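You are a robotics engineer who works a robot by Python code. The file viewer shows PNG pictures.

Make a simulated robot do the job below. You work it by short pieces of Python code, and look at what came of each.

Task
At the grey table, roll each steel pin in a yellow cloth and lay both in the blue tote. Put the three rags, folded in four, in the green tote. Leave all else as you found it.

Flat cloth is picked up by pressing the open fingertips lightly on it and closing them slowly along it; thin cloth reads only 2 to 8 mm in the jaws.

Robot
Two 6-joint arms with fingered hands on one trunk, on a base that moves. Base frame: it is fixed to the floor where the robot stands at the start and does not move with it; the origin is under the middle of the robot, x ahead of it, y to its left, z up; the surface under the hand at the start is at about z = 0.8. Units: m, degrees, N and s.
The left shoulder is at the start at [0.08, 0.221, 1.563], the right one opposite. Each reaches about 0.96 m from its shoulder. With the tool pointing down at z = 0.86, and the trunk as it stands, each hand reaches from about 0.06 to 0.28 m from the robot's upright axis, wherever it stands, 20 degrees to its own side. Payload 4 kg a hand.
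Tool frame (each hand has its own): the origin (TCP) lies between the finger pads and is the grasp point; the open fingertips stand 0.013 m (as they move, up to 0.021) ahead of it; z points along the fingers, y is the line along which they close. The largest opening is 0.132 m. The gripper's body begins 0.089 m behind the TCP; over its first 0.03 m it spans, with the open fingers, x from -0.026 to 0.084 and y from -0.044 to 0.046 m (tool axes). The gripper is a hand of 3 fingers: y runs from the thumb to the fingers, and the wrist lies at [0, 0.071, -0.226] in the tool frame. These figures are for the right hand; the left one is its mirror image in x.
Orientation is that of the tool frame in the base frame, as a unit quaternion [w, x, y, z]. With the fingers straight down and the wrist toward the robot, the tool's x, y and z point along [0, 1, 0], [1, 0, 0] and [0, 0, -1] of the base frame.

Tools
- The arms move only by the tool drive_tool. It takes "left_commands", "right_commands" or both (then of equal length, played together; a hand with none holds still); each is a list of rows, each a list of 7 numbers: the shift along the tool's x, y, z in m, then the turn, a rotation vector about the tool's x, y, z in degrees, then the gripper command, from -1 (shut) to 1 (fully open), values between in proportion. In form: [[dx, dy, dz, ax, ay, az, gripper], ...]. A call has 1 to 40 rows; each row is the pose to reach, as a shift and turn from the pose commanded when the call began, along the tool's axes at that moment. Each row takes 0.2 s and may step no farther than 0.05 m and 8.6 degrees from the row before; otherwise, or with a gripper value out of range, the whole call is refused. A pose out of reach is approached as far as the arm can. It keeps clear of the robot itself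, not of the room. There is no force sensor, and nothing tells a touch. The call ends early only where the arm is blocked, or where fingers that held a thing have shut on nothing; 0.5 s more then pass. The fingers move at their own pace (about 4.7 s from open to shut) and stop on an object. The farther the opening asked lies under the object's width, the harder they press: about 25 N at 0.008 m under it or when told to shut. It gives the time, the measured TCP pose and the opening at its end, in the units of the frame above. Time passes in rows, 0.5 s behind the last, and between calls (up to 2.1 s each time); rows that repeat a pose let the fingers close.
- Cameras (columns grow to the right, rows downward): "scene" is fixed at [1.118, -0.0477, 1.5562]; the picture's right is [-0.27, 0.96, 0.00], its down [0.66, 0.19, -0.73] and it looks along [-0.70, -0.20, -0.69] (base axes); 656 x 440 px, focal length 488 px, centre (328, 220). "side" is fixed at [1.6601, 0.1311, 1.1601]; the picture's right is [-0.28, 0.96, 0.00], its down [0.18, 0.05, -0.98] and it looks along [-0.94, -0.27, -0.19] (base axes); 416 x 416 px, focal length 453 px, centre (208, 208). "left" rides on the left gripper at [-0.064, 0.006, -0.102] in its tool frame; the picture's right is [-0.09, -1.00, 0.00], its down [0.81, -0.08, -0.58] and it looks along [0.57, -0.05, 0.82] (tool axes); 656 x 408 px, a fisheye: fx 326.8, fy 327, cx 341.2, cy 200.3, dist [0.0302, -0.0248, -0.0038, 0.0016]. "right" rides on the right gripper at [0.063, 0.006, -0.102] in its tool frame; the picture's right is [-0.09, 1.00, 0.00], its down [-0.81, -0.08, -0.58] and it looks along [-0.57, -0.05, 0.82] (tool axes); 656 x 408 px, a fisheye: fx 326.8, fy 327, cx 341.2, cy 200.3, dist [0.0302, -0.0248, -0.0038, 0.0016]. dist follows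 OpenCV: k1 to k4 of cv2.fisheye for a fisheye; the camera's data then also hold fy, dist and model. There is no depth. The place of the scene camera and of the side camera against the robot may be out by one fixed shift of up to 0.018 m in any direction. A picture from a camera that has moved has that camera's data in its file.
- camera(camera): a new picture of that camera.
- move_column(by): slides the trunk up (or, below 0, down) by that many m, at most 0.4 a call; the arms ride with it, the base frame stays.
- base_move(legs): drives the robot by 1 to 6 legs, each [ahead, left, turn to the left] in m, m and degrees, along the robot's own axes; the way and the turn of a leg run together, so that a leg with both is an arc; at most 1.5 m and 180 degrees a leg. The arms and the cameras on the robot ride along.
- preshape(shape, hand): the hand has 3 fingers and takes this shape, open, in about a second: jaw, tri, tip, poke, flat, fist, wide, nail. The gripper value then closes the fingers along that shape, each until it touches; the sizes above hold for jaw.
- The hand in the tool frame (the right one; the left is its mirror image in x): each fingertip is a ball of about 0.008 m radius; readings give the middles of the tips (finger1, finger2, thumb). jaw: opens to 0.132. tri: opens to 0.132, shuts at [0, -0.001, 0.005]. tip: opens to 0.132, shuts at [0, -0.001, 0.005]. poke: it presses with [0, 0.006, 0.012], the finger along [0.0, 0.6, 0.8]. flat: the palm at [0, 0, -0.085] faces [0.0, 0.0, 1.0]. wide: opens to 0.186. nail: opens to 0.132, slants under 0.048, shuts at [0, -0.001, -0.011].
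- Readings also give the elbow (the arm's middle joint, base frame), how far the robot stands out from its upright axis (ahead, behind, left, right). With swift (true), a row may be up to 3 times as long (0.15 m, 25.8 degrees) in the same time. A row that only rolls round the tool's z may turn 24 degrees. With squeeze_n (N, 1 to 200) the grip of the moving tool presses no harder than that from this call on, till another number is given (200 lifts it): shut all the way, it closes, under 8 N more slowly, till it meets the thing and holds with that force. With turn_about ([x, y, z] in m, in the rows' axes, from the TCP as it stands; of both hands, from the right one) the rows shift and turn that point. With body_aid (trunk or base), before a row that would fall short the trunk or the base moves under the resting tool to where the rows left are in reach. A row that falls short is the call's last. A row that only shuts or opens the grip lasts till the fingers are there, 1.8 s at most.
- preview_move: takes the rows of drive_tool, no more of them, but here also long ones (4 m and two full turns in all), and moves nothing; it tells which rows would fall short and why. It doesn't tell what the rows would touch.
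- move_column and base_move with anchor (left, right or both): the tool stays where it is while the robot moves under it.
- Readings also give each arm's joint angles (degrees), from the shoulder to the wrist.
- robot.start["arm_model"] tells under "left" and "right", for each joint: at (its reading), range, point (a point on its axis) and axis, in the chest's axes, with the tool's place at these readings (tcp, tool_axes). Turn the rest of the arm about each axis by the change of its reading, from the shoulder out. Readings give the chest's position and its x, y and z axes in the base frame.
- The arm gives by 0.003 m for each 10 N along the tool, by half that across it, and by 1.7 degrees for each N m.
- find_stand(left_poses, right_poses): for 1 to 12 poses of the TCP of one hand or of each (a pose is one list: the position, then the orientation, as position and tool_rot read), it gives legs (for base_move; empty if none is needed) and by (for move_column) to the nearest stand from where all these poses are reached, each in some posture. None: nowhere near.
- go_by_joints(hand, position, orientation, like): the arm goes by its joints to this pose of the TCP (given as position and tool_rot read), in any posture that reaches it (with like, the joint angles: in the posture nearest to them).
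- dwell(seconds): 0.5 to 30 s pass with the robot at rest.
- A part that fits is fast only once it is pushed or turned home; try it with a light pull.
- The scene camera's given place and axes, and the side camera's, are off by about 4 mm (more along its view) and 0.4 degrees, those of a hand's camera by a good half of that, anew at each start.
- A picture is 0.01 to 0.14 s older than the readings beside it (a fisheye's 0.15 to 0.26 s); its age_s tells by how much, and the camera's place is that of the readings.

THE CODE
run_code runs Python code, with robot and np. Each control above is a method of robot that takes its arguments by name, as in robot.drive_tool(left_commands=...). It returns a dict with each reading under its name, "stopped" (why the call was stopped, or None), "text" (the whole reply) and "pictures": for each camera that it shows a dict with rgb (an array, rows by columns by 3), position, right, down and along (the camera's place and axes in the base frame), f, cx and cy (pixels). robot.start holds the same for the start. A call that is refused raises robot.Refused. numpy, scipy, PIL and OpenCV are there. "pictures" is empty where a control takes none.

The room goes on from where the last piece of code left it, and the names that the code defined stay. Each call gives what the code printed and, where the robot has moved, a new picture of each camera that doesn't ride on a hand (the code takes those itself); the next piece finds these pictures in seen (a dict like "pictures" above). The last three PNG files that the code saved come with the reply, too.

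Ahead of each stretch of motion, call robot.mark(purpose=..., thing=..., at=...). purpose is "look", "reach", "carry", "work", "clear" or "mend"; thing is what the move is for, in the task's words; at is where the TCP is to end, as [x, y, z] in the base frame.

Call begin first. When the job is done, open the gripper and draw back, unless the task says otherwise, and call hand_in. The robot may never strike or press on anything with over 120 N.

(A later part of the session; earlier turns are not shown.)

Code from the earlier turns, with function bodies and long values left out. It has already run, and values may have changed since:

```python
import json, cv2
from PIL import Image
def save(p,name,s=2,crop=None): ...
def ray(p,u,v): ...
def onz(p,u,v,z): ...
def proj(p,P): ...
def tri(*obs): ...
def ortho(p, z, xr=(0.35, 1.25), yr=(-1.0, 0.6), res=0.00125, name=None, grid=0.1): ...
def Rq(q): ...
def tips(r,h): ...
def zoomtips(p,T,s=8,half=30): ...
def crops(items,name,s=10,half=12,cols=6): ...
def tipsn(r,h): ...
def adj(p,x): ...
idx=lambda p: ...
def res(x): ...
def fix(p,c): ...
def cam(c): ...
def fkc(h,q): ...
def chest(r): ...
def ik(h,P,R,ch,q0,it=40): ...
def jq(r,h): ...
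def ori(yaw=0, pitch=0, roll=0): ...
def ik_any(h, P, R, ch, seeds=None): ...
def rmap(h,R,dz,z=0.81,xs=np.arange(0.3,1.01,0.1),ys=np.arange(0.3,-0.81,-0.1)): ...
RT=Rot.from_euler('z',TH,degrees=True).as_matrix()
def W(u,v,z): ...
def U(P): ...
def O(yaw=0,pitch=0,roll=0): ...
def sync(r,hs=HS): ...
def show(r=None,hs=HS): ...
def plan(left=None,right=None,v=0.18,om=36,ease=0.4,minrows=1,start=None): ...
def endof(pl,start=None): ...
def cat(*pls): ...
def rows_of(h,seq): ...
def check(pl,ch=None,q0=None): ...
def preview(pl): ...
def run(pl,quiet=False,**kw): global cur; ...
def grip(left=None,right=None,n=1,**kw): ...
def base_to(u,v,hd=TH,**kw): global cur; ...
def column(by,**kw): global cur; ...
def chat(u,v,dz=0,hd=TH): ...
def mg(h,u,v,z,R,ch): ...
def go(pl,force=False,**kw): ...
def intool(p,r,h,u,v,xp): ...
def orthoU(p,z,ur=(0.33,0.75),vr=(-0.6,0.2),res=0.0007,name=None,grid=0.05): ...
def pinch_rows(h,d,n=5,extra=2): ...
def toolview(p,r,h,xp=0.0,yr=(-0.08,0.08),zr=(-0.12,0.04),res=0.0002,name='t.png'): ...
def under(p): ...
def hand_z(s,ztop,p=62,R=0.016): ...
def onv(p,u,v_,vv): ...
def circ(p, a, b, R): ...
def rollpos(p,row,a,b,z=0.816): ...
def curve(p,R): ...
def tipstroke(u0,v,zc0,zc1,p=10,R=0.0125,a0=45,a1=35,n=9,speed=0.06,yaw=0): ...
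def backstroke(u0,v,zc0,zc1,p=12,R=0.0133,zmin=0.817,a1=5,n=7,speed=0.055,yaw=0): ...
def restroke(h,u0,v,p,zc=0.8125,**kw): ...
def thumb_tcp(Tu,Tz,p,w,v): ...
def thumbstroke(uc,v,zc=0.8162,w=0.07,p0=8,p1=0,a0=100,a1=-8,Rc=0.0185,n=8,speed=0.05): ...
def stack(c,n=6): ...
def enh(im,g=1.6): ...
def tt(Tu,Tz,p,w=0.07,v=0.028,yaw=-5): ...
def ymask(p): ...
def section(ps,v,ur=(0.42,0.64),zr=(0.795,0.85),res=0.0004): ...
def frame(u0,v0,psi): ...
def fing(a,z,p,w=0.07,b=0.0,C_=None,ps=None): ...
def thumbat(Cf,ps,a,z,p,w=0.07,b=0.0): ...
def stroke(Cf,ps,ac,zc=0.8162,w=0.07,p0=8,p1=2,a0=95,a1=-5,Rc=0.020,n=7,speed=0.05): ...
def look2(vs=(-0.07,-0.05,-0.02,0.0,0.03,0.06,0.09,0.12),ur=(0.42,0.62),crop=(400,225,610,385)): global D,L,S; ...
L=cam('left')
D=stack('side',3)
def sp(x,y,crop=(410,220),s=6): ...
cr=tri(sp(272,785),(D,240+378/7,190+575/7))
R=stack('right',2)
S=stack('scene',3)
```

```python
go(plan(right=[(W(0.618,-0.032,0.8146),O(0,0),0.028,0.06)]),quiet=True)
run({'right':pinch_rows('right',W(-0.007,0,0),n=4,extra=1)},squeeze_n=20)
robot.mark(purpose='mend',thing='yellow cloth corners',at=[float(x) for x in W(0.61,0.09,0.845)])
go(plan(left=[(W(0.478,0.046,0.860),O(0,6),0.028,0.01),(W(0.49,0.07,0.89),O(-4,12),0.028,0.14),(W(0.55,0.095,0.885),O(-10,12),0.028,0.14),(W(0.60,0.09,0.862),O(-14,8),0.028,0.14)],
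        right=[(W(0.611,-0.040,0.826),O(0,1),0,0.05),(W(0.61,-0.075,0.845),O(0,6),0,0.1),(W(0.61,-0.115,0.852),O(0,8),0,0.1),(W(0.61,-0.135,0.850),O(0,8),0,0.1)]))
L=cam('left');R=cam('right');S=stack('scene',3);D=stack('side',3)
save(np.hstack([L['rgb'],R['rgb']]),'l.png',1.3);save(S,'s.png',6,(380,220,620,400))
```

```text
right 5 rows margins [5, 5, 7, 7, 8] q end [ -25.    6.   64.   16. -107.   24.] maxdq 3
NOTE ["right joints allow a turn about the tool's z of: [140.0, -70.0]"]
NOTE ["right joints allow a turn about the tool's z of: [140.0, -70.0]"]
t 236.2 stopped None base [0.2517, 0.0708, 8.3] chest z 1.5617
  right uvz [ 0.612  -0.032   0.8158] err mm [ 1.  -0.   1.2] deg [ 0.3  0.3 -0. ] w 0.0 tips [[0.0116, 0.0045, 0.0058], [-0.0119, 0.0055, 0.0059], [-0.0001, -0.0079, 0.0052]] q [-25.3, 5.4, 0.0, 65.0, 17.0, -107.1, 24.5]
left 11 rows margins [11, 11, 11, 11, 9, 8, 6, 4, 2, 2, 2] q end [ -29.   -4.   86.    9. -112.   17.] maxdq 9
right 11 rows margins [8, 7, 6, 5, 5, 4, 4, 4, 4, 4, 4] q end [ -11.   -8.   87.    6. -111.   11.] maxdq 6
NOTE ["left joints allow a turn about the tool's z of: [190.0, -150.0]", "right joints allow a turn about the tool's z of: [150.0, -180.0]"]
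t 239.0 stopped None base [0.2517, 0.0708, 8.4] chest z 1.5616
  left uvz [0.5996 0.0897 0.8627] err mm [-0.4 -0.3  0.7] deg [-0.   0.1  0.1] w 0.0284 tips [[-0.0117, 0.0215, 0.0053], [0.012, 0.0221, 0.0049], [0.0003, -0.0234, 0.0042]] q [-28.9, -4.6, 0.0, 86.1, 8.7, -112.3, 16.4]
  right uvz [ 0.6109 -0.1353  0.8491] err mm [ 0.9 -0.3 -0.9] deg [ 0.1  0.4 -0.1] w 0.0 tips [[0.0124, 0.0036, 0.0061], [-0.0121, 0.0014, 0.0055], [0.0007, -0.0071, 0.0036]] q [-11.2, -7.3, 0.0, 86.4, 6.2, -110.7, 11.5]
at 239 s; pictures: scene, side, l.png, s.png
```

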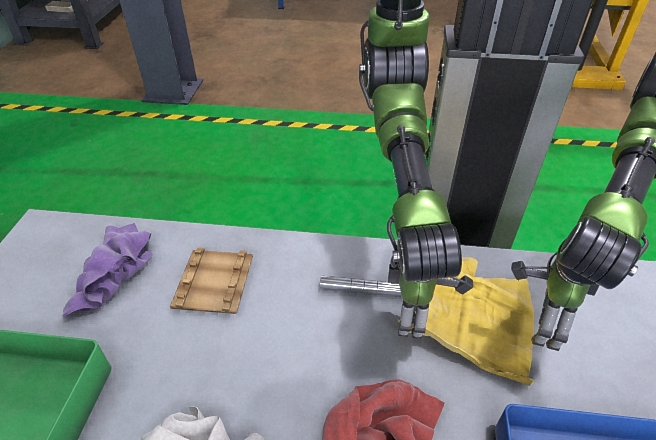

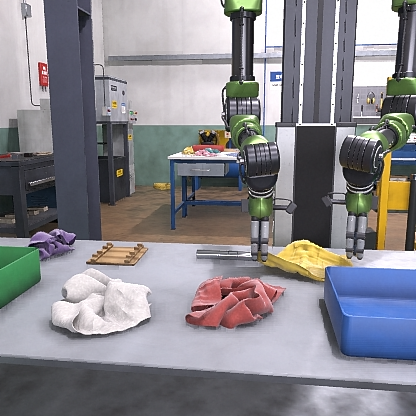

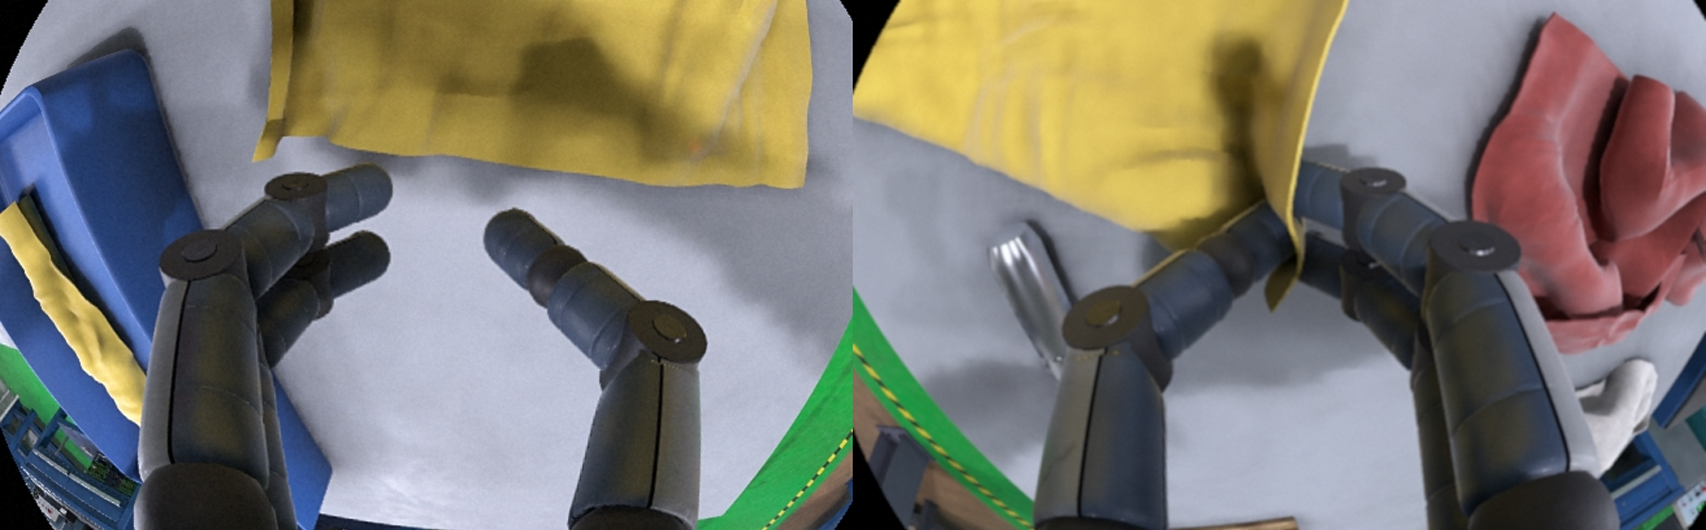

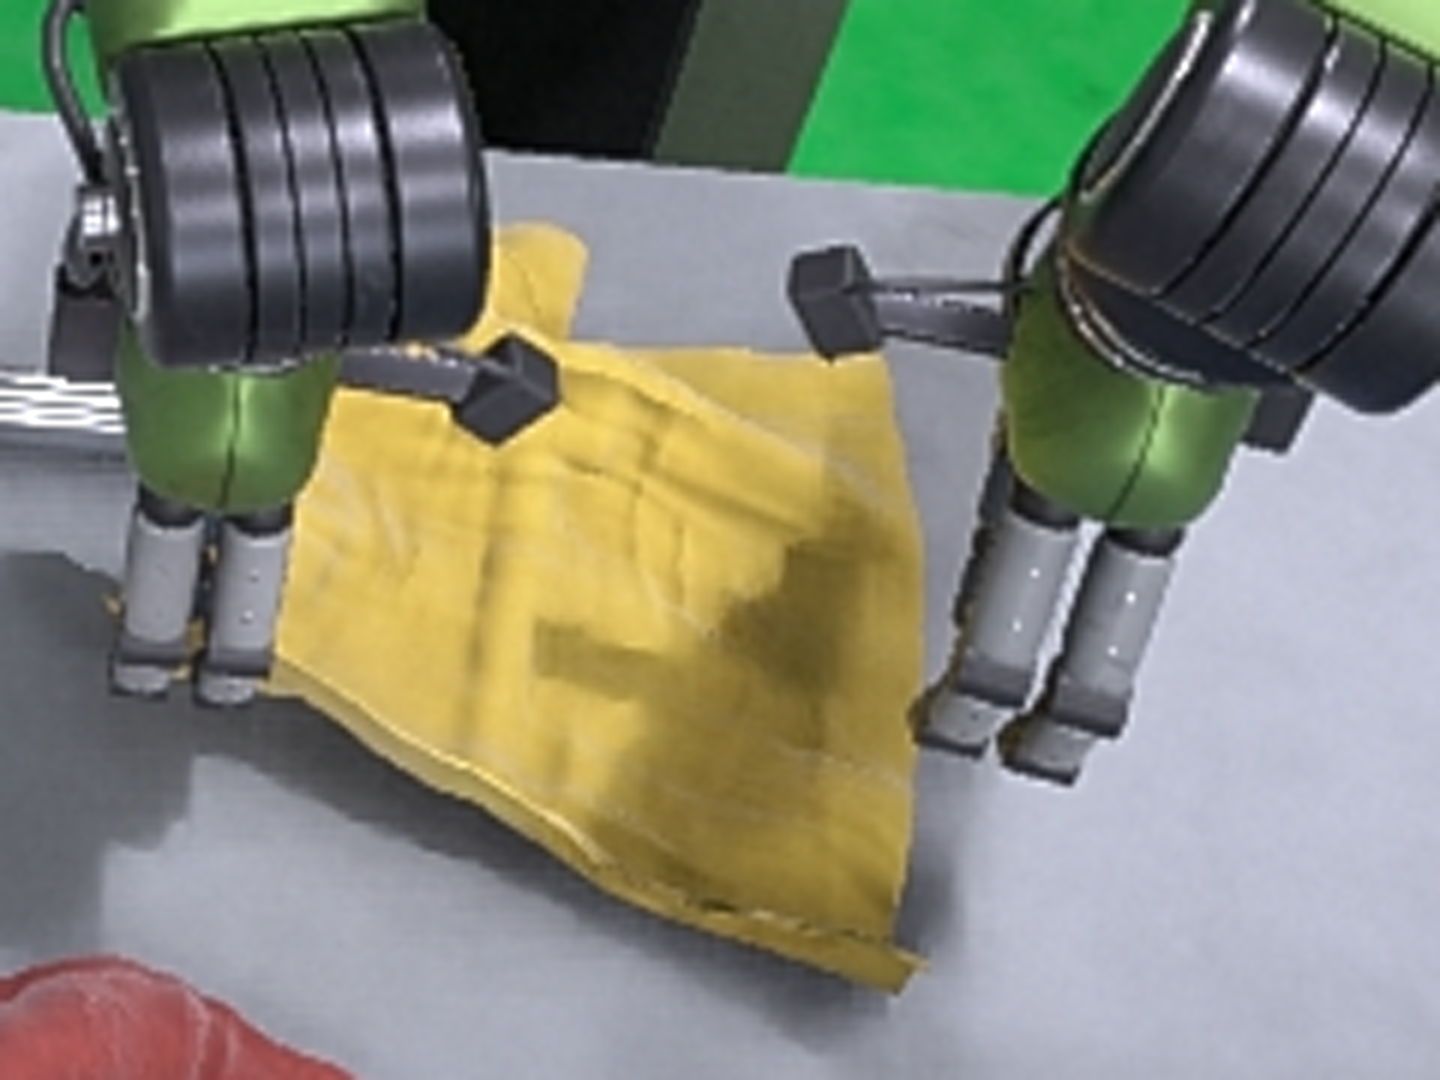

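```python
t=tri((S,380+928/6,220+966/6),(L,253/1.3,161/1.3));print(U(t[0]),t[1])
orthoU(L,0.81,(0.56,0.72),(-0.02,0.14),0.00025,'o1.png',grid=0.02)
Image.fromarray(np.vstack([section([D,S,L],v,(0.58,0.72)) for v in (0.02,0.035,0.05,0.06)])).save('sec.png')
for px in [(895,993),(700,925),(895,935),(915,750)]: print(px,U(onz(S,380+px[0]/6,220+px[1]/6,0.803)).round(3))
```

```text
[0.67452192 0.06851422 0.8286    ] [0. 0.]
(895, 993) [0.669 0.068 0.803]
(700, 925) [0.654 0.017 0.803]
(895, 935) [0.651 0.071 0.803]
(915, 750) [0.589 0.088 0.803]
at 239 s; pictures: o1.png, sec.png
```

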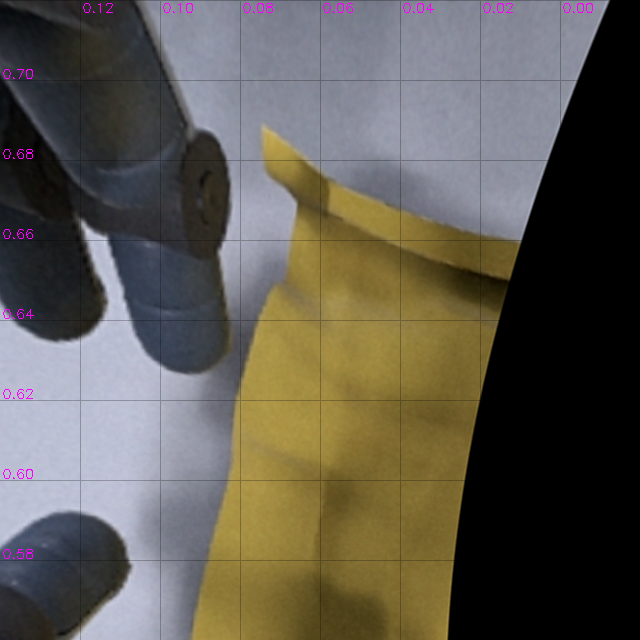

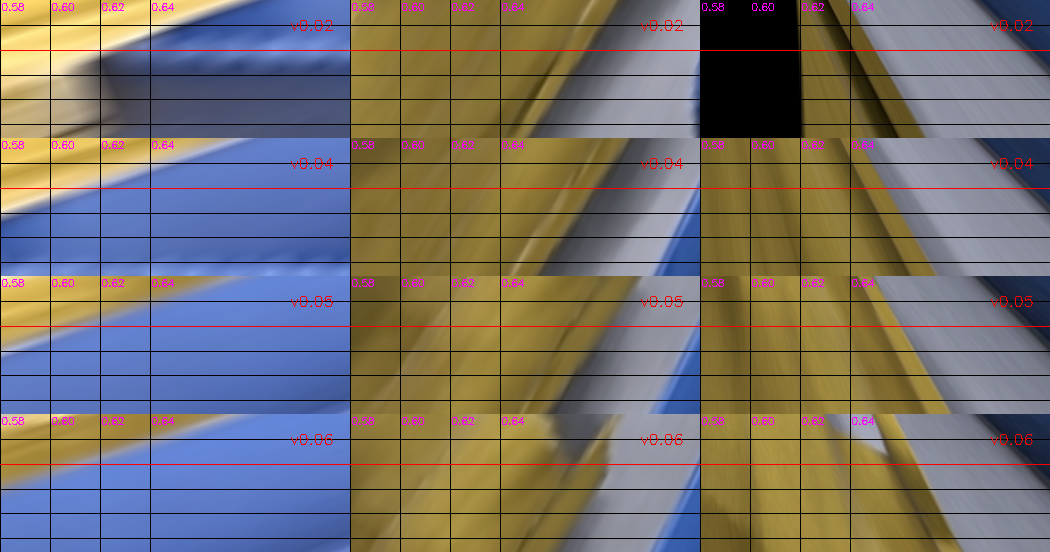

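```python
go(plan(left=[(W(0.650,0.055,0.850),O(-17,6),0.028,0.12),(W(0.663,0.048,0.8185),O(-18,3),0.028,0.07)]),quiet=True)
run({'left':pinch_rows('left',W(0,0,0),n=1,extra=1)},squeeze_n=20)
robot.mark(purpose='mend',thing='yellow cloth',at=[float(x) for x in W(0.64,0.143,1.075)])
kl=[(W(0.655,0.066,0.86),O(-14,11),0,0.12),(W(0.63,0.115,0.97),O(-5,31),0),(W(0.635,0.143,1.08),O(0,48),0)]
kr=[(W(0.612,-0.132,0.868),O(-4,13),0,0.12),(W(0.615,-0.09,0.97),O(-3,31),0),(W(0.635,-0.063,1.08),O(0,48),0)]
go(plan(left=kl,right=kr))
L=cam('left');R=cam('right');S=cam('scene');D=cam('side')
save(np.hstack([L['rgb'],R['rgb']]),'l.png',1.3);save(S,'s.png',4,(380,160,656,440));save(D,'d.png',5,(220,120,416,310))
```

```text
left 8 rows margins [2, 2, 3, 4, 5, 7, 9, 10] q end [ -30.   15.   54.    7. -105.   12.] maxdq 6
NOTE ["left joints allow a turn about the tool's z of: [190.0, -160.0]"]
NOTE ["left joints allow a turn about the tool's z of: [190.0, -160.0]"]
t 243.8 stopped None base [0.2517, 0.0708, 8.3] chest z 1.5616
  left uvz [0.6621 0.0475 0.8191] err mm [-0.9 -0.5  0.6] deg [-0.   0.3  0.1] w 0.0 tips [[-0.0118, 0.0033, 0.0062], [0.0121, 0.0036, 0.0063], [-0.0002, -0.0052, 0.0059]] q [-29.5, 14.5, 0.0, 54.2, 7.5, -105.1, 11.5]
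left 11 rows margins [9, 7, 6, 6, 6, 7, 9, 10, 11, 12, 11] q end [ -31.  -26.  135.   -4. -102.   30.] maxdq 12
right 11 rows margins [4, 5, 6, 8, 9, 9, 10, 11, 11, 11, 11] q end [ -37.  -23.  134.   -5. -104.   35.] maxdq 7
NOTE ["left joints allow a turn about the tool's z of: [210.0, -120.0]", "right joints allow a turn about the tool's z of: [110.0, -220.0]"]
t 246.7 stopped None base [0.2517, 0.0708, 8.4] chest z 1.5616
  left uvz [0.6338 0.1421 1.0824] err mm [-1.2 -0.9  2.4] deg [-0.5 -0.1 -0. ] w 0.0 tips [[-0.0118, 0.0033, 0.0062], [0.0121, 0.0036, 0.0063], [-0.0001, -0.0047, 0.0035]] q [-30.3, -26.6, 0.0, 135.8, -3.8, -101.9, 29.6]
  right uvz [ 0.6364 -0.0623  1.08  ] err mm [1.4 0.7 0. ] deg [0.5 0.2 0.2] w 0.0 tips [[0.0121, 0.0025, 0.0063], [-0.0121, 0.0026, 0.0048], [0.0007, -0.0071, 0.0036]] q [-36.3, -23.1, 0.0, 133.3, -4.2, -103.5, 34.6]
at 247 s; pictures: scene, side, l.png, s.png, d.png
```

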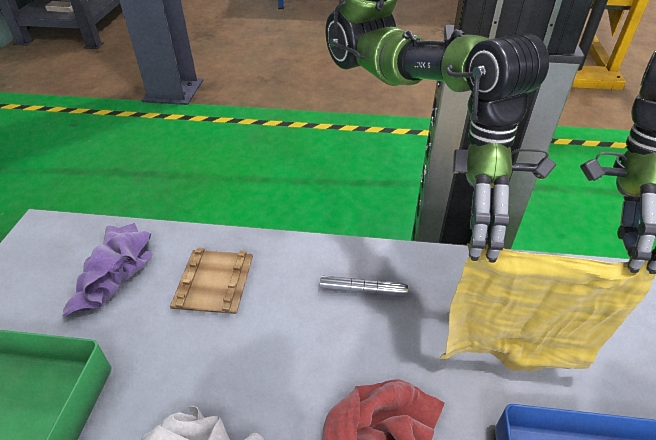

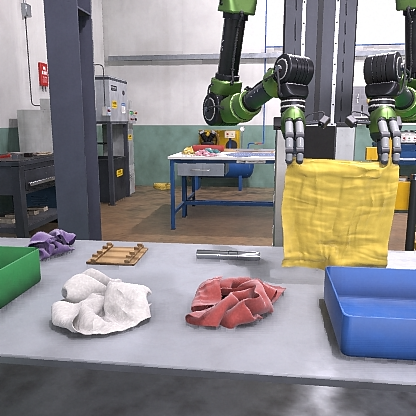

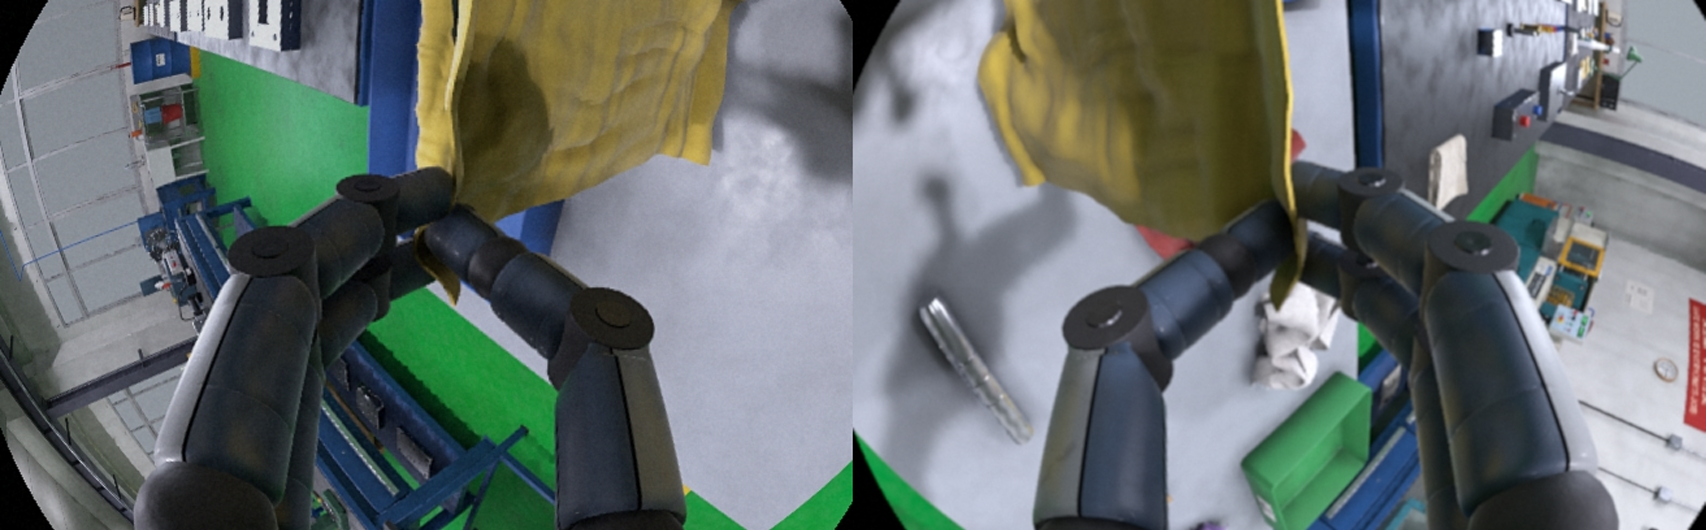

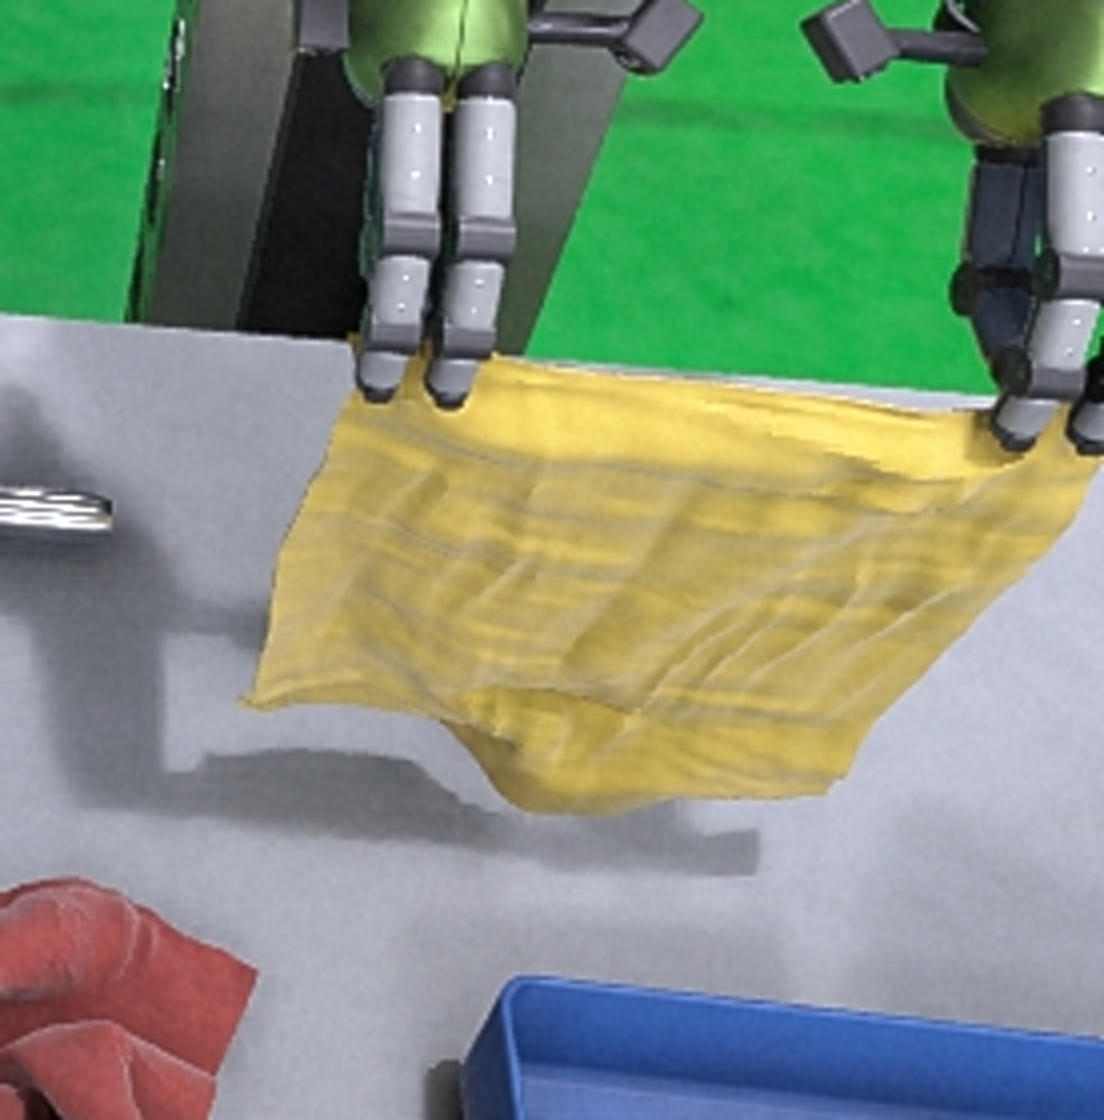

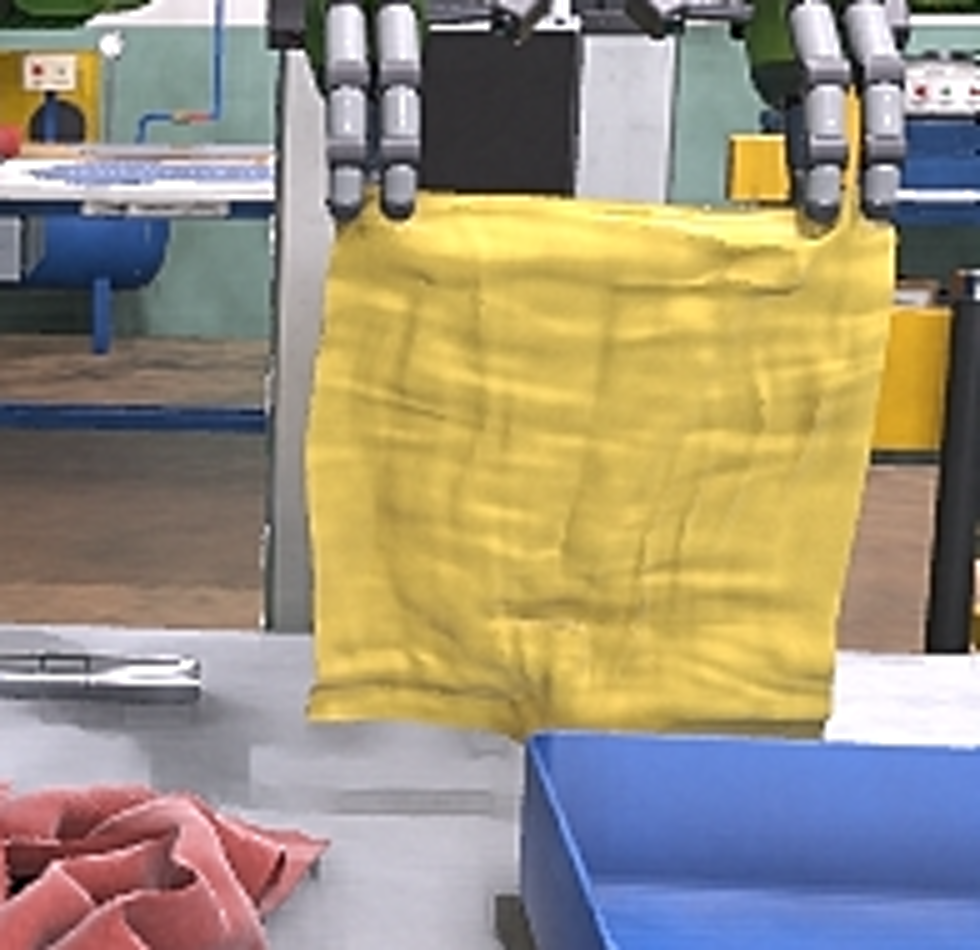

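```python
path=[(0.618,1.038,41),(0.545,0.955,26),(0.465,0.875,12),(0.412,0.833,6),(0.398,0.822,6)]
ks={h:[(W(u,0.04+b,z),O(0,p),0,0.16 if i<3 else 0.08) for i,(u,z,p) in enumerate(path)] for h,b in (('left',0.103),('right',-0.103))}
robot.mark(purpose='mend',thing='yellow cloth',at=[float(x) for x in ks['left'][-1][0]])
go(plan(**ks),quiet=True)
S=cam('scene')
a=U(onz(S,320,283,0.8122));b=U(onz(S,408,289,0.8122));print(a,b,(a+b)/2)
save(S,'s.png',5,(300,200,600,400))
```

```text
left 16 rows margins [12, 11, 11, 10, 10, 10, 11, 12, 13, 13, 15, 16, 17, 18, 20, 21] q end [-45. -30.  98.  23. -93.  41.] maxdq 4
right 16 rows margins [11, 10, 10, 10, 10, 10, 11, 12, 13, 14, 16, 17, 18, 19, 21, 22] q end [-51. -27.  97.  26. -92.  46.] maxdq 4
NOTE ["left joints allow a turn about the tool's z of: [170.0, -90.0]", "right joints allow a turn about the tool's z of: [90.0, -240.0]"]
[ 0.50047472 -0.30570365  0.8122    ] [ 0.49537617 -0.1337066   0.8122    ] [ 0.49792545 -0.21970512  0.8122    ]
at 251 s; pictures: scene, side, s.png
```

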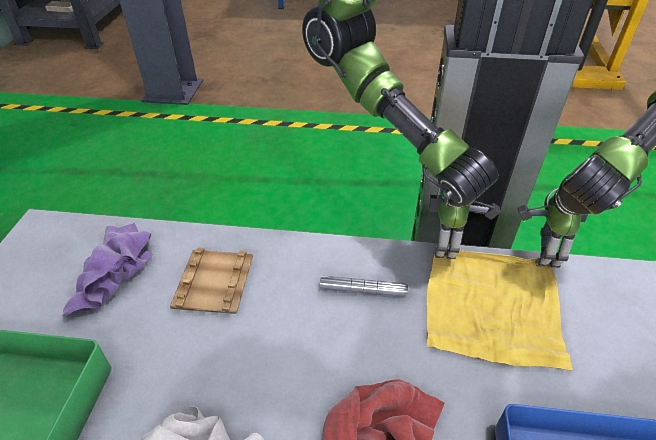

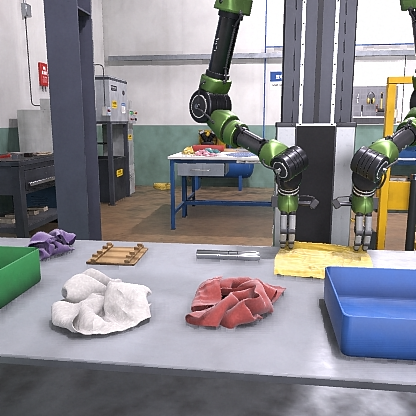

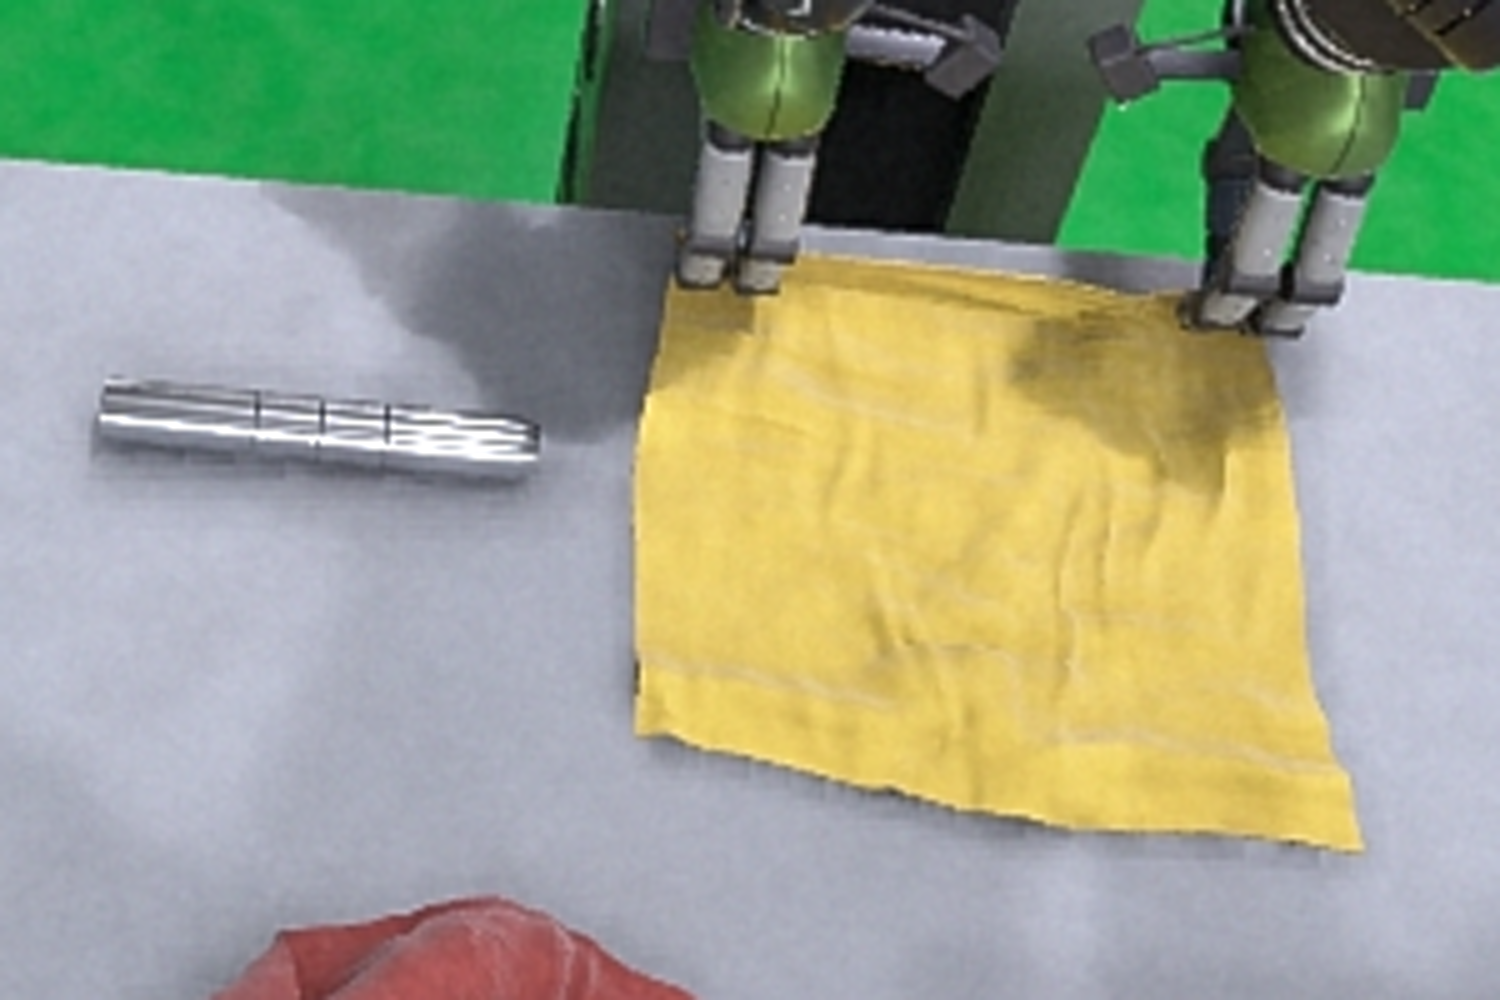

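```python
for px in [(642,420),(1288,450),(636,737),(1362,850),(1300,540),(634,520)]: print(px,U(onz(S,300+px[0]/5,200+px[1]/5,0.803)).round(4))
robot.mark(purpose='reach',thing='steel pin',at=[float(x) for x in W(0.4995,-0.2195,0.8142)])
go(plan(right=[(W(0.398,-0.063,0.8225),O(0,6),0.028,0.001),(W(0.400,-0.068,0.858),O(0,8),0.028,0.1),(W(0.46,-0.17,0.862),O(0,8),0.04,0.2),(W(0.4995,-0.2195,0.843),O(1,3),0.04,0.15),(W(0.4995,-0.2195,0.8142),O(1,0),0.04,0.06)]))
R=cam('right');save(R,'r.png',1)
```

```text
(642, 420) [ 0.4706 -0.0924  0.803 ]
(1288, 450) [0.4563 0.159  0.803 ]
(636, 737) [ 0.6157 -0.0988  0.803 ]
(1362, 850) [0.6312 0.1462 0.803 ]
(1300, 540) [0.5003 0.1541 0.803 ]
(634, 520) [ 0.5203 -0.0969  0.803 ]
right 14 rows margins [22, 22, 22, 22, 19, 17, 12, 8, 5, 3, 3, 4, 4, 5] q end [   6.  -17.   87.   -5. -110.   -7.] maxdq 18
NOTE ["right joints allow a turn about the tool's z of: [100.0, -150.0]"]
t 254.7 stopped None base [0.2517, 0.0708, 8.3] chest z 1.5617
  right uvz [ 0.5005 -0.2198  0.8144] err mm [ 1.  -0.3  0.2] deg [ 0.2 -0.   0.1] w 0.041 tips [[0.0119, 0.0287, 0.0043], [-0.0119, 0.0278, 0.0046], [0.0001, -0.0298, 0.0039]] q [5.6, -17.0, 0.0, 87.2, -4.6, -109.9, -7.0]
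at 255 s; pictures: scene, side, r.png
```

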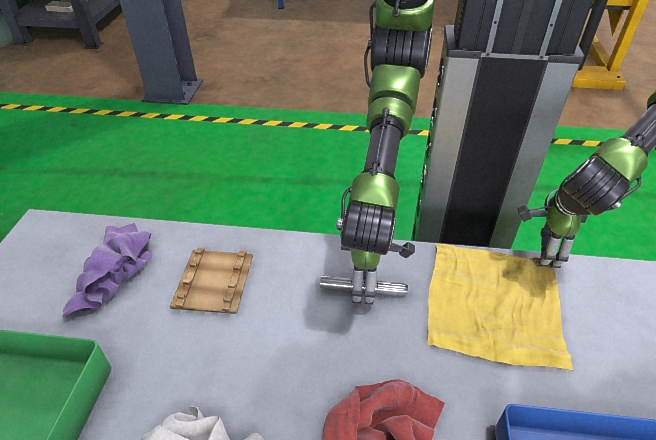

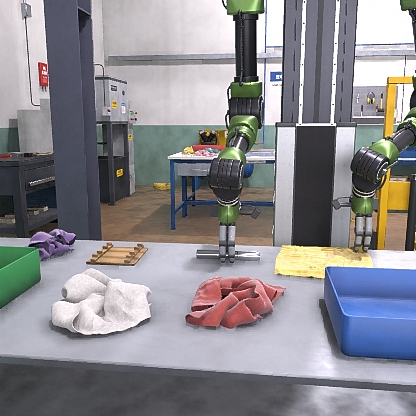

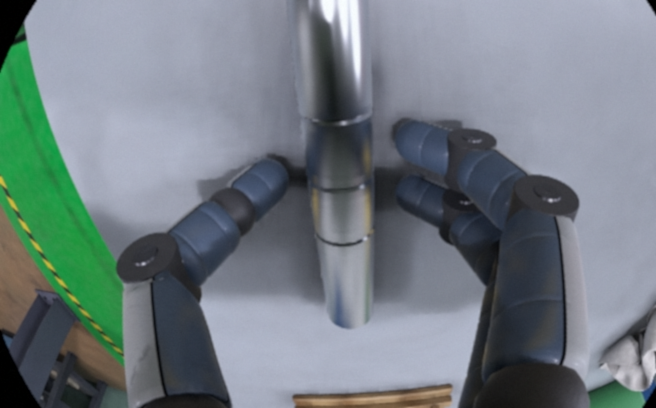

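```python
run({'right':[(W(0.4995,-0.2195,0.8142),O(1,0),0.0)]*2},squeeze_n=25)
robot.mark(purpose='carry',thing='steel pin',at=[float(x) for x in W(0.466,0.033,0.8172)])
kr=[(W(0.4995,-0.218,0.830),O(1,1),0,0.05),(W(0.49,-0.15,0.840),O(0,1),0,0.15),(W(0.468,0.02,0.834),O(-3,0),0,0.17),(W(0.466,0.033,0.8175),O(-3,0),0,0.05)]
kl=[(None,None,0),(W(0.397,0.143,0.8225),O(0,11),0),(W(0.396,0.143,0.823),O(0,18),0),(None,None,0)]
go(plan(left=kl,right=kr))
run({'right':[(W(0.466,0.033,0.8175),O(-3,0),0.036)]},quiet=True)
robot.mark(purpose='reach',thing='yellow cloth near corner',at=[float(x) for x in W(0.395,-0.065,0.8135)])
kr=[(W(0.466,0.031,0.850),O(-3,2),0.036,0.08),(W(0.44,-0.035,0.858),O(-3,3),0.028,0.16),(W(0.396,-0.066,0.838),O(-3,0),0.028,0.14)]
kl=[(None,None,0),(W(0.397,0.143,0.8225),O(0,11),0),(W(0.398,0.143,0.822),O(-3,3),0)]
go(plan(left=kl,right=kr))
L=cam('left');R=stack('right',2);S=stack('scene',3);D=stack('side',3)
save(R,'r.png',2);save(S,'s.png',6,(400,215,600,385))
orthoU(R,0.805,(0.33,0.49),(-0.14,0.02),0.00025,'o1.png',grid=0.02)
```

```text
NOTE ["right joints allow a turn about the tool's z of: [100.0, -150.0]"]
t 256.5 stopped None base [0.2517, 0.0708, 8.3] chest z 1.5616
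  right uvz [ 0.5001 -0.2195  0.8141] err mm [ 0.6  0.  -0.1] deg [ 0.2 -0.1  0. ] w 0.0212 tips [[0.0122, 0.0167, 0.0047], [-0.0117, 0.0163, 0.0044], [0.0002, -0.0187, 0.0026]] q [5.6, -17.0, 0.0, 87.1, -4.5, -109.7, -7.0]
left 14 rows margins [21, 21, 22, 24, 27, 29, 30, 32, 32, 31, 31, 31, 31, 31] q end [-62. -34. 101.  20. -78.  57.] maxdq 3
right 14 rows margins [4, 3, 3, 2, 2, 3, 5, 7, 10, 12, 13, 14, 16, 16] q end [-48.  -8.  80.  31. -99.  48.] maxdq 10
NOTE ["left joints allow a turn about the tool's z of: [120.0, -60.0]", "right joints allow a turn about the tool's z of: [110.0, -90.0]"]
t 260.4 stopped None base [0.2517, 0.0708, 8.4] chest z 1.5616
  left uvz [0.3956 0.1429 0.8238] err mm [-0.4 -0.1  0.8] deg [-0.1  0.2 -0. ] w 0.0 tips [[-0.0118, 0.0033, 0.0062], [0.0121, 0.0036, 0.0063], [-0.0001, -0.0047, 0.0035]] q [-62.2, -34.6, 0.0, 101.1, 20.0, -77.9, 56.3]
  right uvz [0.4668 0.0336 0.8181] err mm [0.8 0.6 0.6] deg [0.3 0.1 0.1] w 0.0212 tips [[0.0122, 0.0167, 0.0047], [-0.0117, 0.0163, 0.0044], [0.0002, -0.0187, 0.0026]] q [-48.5, -7.8, 0.0, 80.0, 30.5, -98.5, 48.4]
NOTE ["right joints allow a turn about the tool's z of: [110.0, -90.0]"]
left 9 rows margins [31, 31, 31, 32, 30, 26, 21, 18, 17] q end [-43. -28.  97.  23. -98.  37.] maxdq 5
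right 9 rows margins [15, 14, 13, 12, 11, 11, 12, 14, 14] q end [ -44.  -27.   98.   28. -100.   44.] maxdq 5
NOTE ["left joints allow a turn about the tool's z of: [230.0, -100.0]", "right joints allow a turn about the tool's z of: [100.0, -230.0]"]
t 263.7 stopped None base [0.2517, 0.0708, 8.4] chest z 1.5616
  left uvz [0.3974 0.1425 0.8223] err mm [-0.6 -0.5  0.3] deg [ 0.  -0.1  0. ] w 0.0 tips [[-0.0118, 0.0033, 0.0062], [0.0121, 0.0036, 0.0063], [-0.0001, -0.0047, 0.0035]] q [-42.2, -28.4, 0.0, 96.6, 22.7, -97.6, 36.5]
  right uvz [ 0.3967 -0.0667  0.8385] err mm [ 0.7 -0.7  0.5] deg [ 0.  -0.   0.1] w 0.0266 tips [[0.0119, 0.022, 0.0049], [-0.0119, 0.0202, 0.0051], [0.0003, -0.0225, 0.0045]] q [-44.1, -26.2, 0.0, 97.8, 28.3, -100.1, 44.5]
at 264 s; pictures: scene, side, r.png, s.png, o1.png
```

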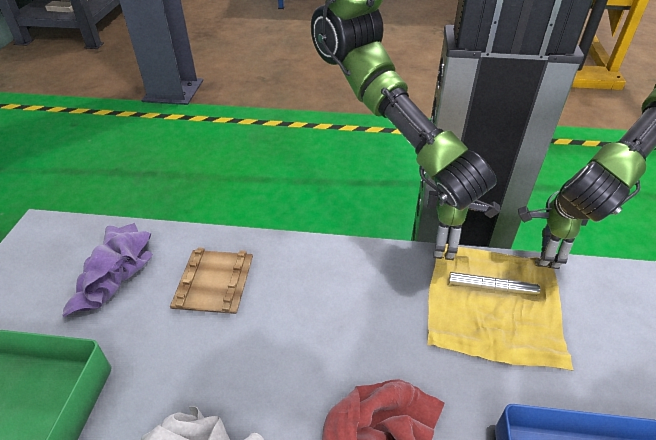

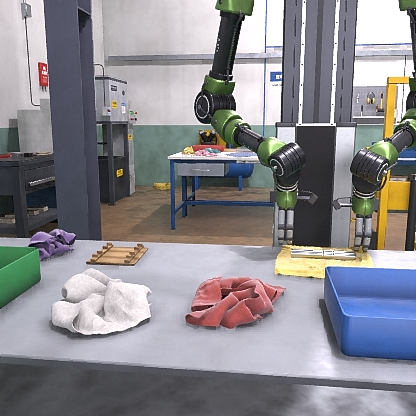

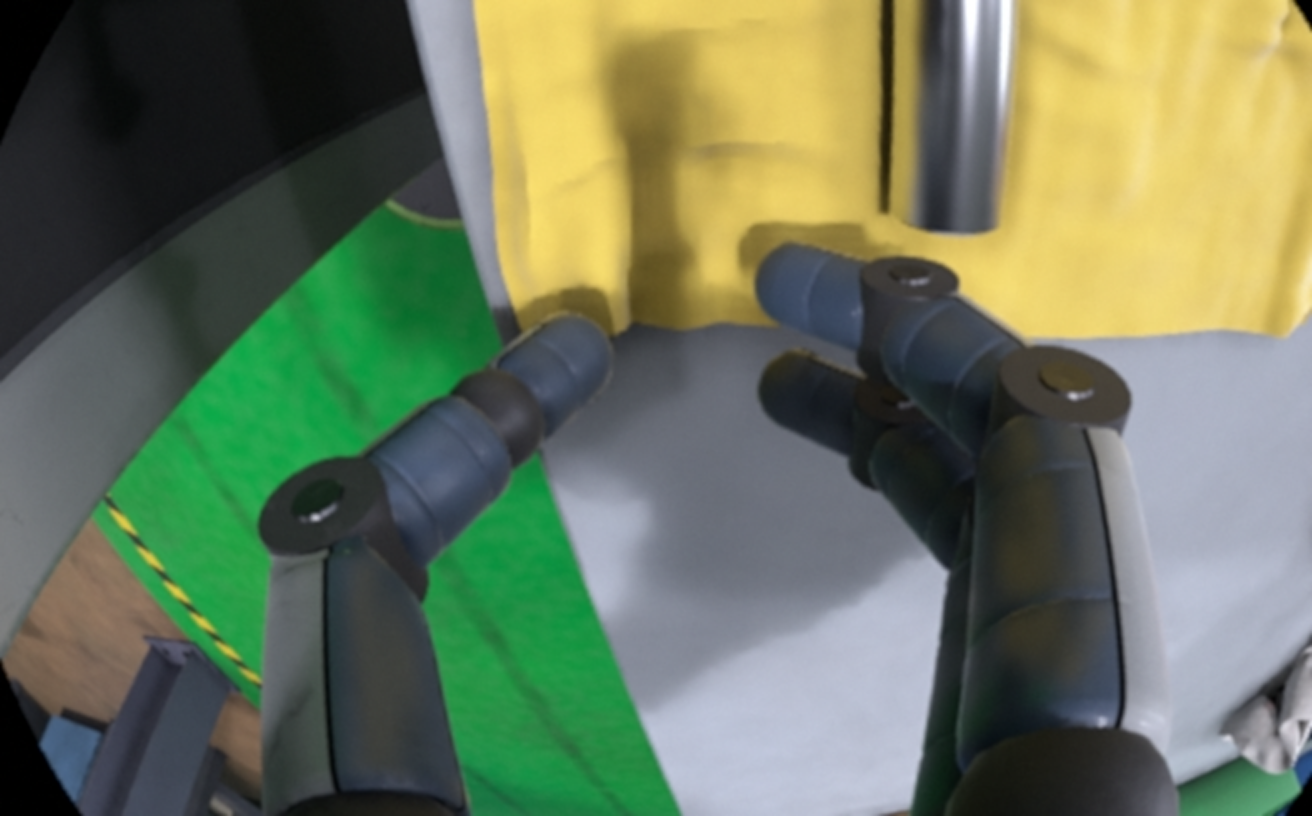

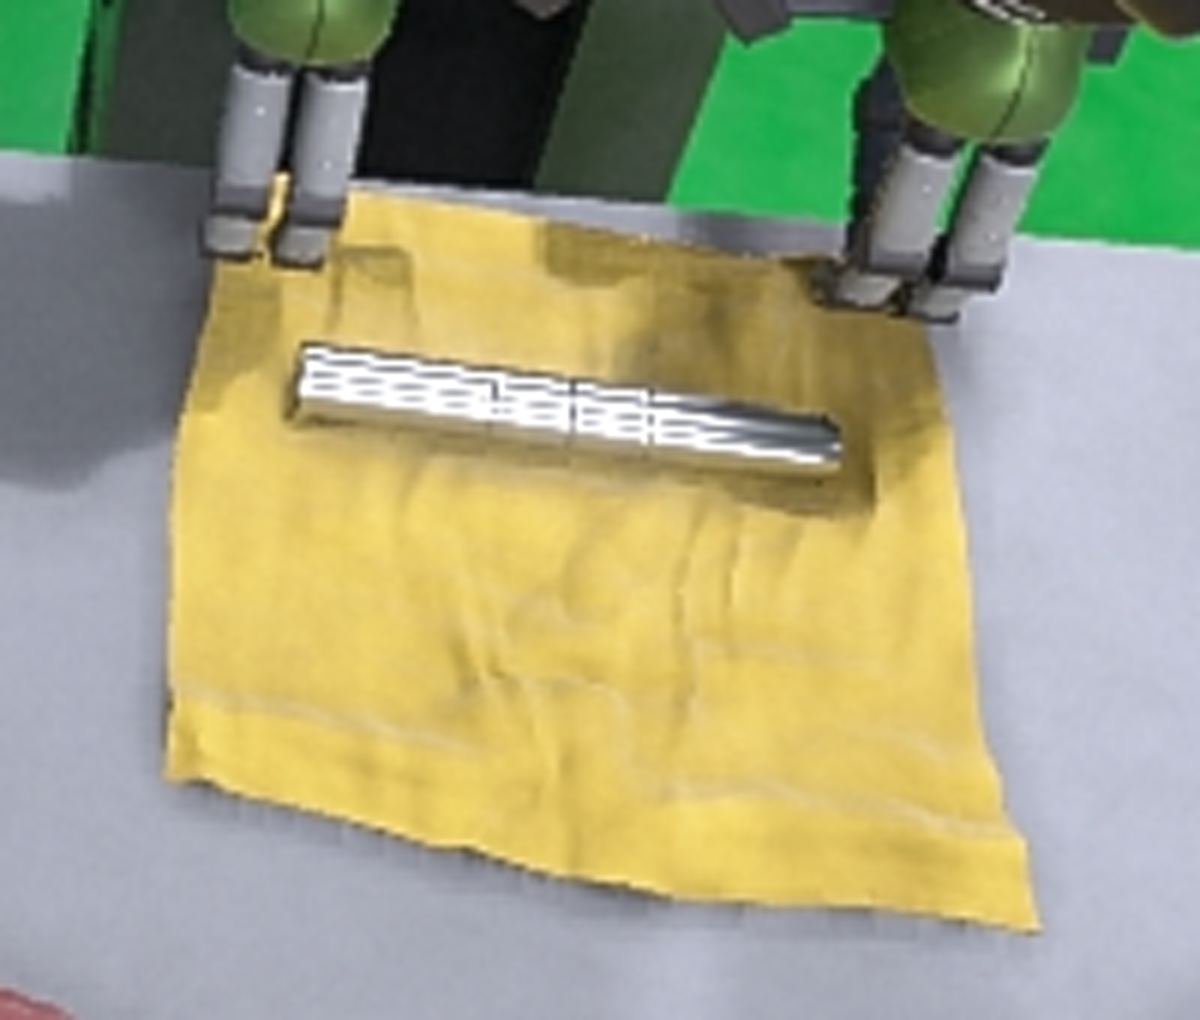

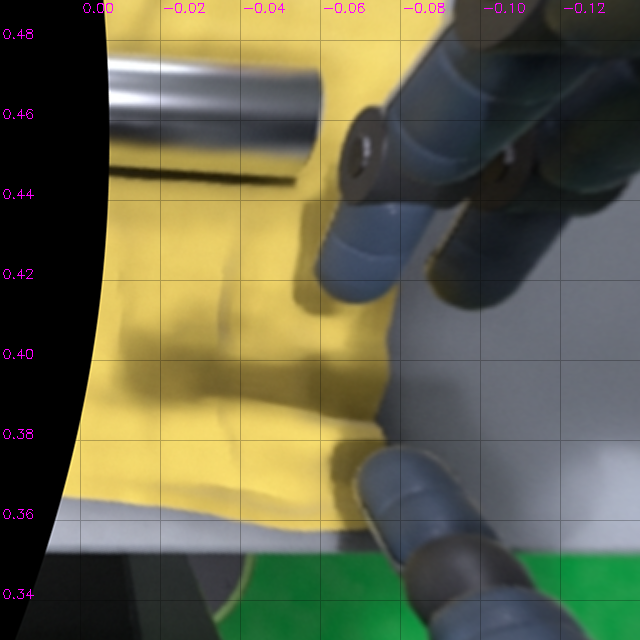

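```python
def section(ps,v,ur=(0.42,0.64),zr=(0.795,0.85),res=0.0004):
    us=np.arange(ur[0],ur[1],res);zs=np.arange(zr[1],zr[0],-res);Z,X=np.meshgrid(zs,us,indexing='ij');row=[]
    for p in ps:
        uv=proj(p,np.stack([X,np.full_like(X,v),Z],-1)@RT.T).astype(np.float32)-0.5
        im=cv2.remap(np.ascontiguousarray(p['rgb']),uv[...,0],uv[...,1],cv2.INTER_LINEAR)
        for u_ in np.arange(np.ceil(ur[0]/0.02)*0.02,ur[1],0.02):
            c=int((u_-ur[0])/res);cv2.line(im,(c,0),(c,im.shape[0]),(0,0,0),1);cv2.putText(im,'%.2f'%u_,(c+1,10),0,0.33,(255,0,255),1)
        for z_ in np.arange(0.8,zr[1],0.01):
            r=int((zr[1]-z_)/res);cv2.line(im,(0,r),(im.shape[1],r),(0,0,0) if abs(z_-0.83)>1e-4 else (255,0,0),1)
        cv2.putText(im,'v%.3f'%v,(im.shape[1]-70,30),0,0.5,(255,0,0),1)
        row.append(im)
    return np.hstack(row)
Image.fromarray(np.vstack([section([D,S,R],v,(0.33,0.50)) for v in (-0.07,-0.055,-0.04,-0.025,-0.01)])).save('sec.png')
```

```text
at 264 s; pictures: sec.png
```

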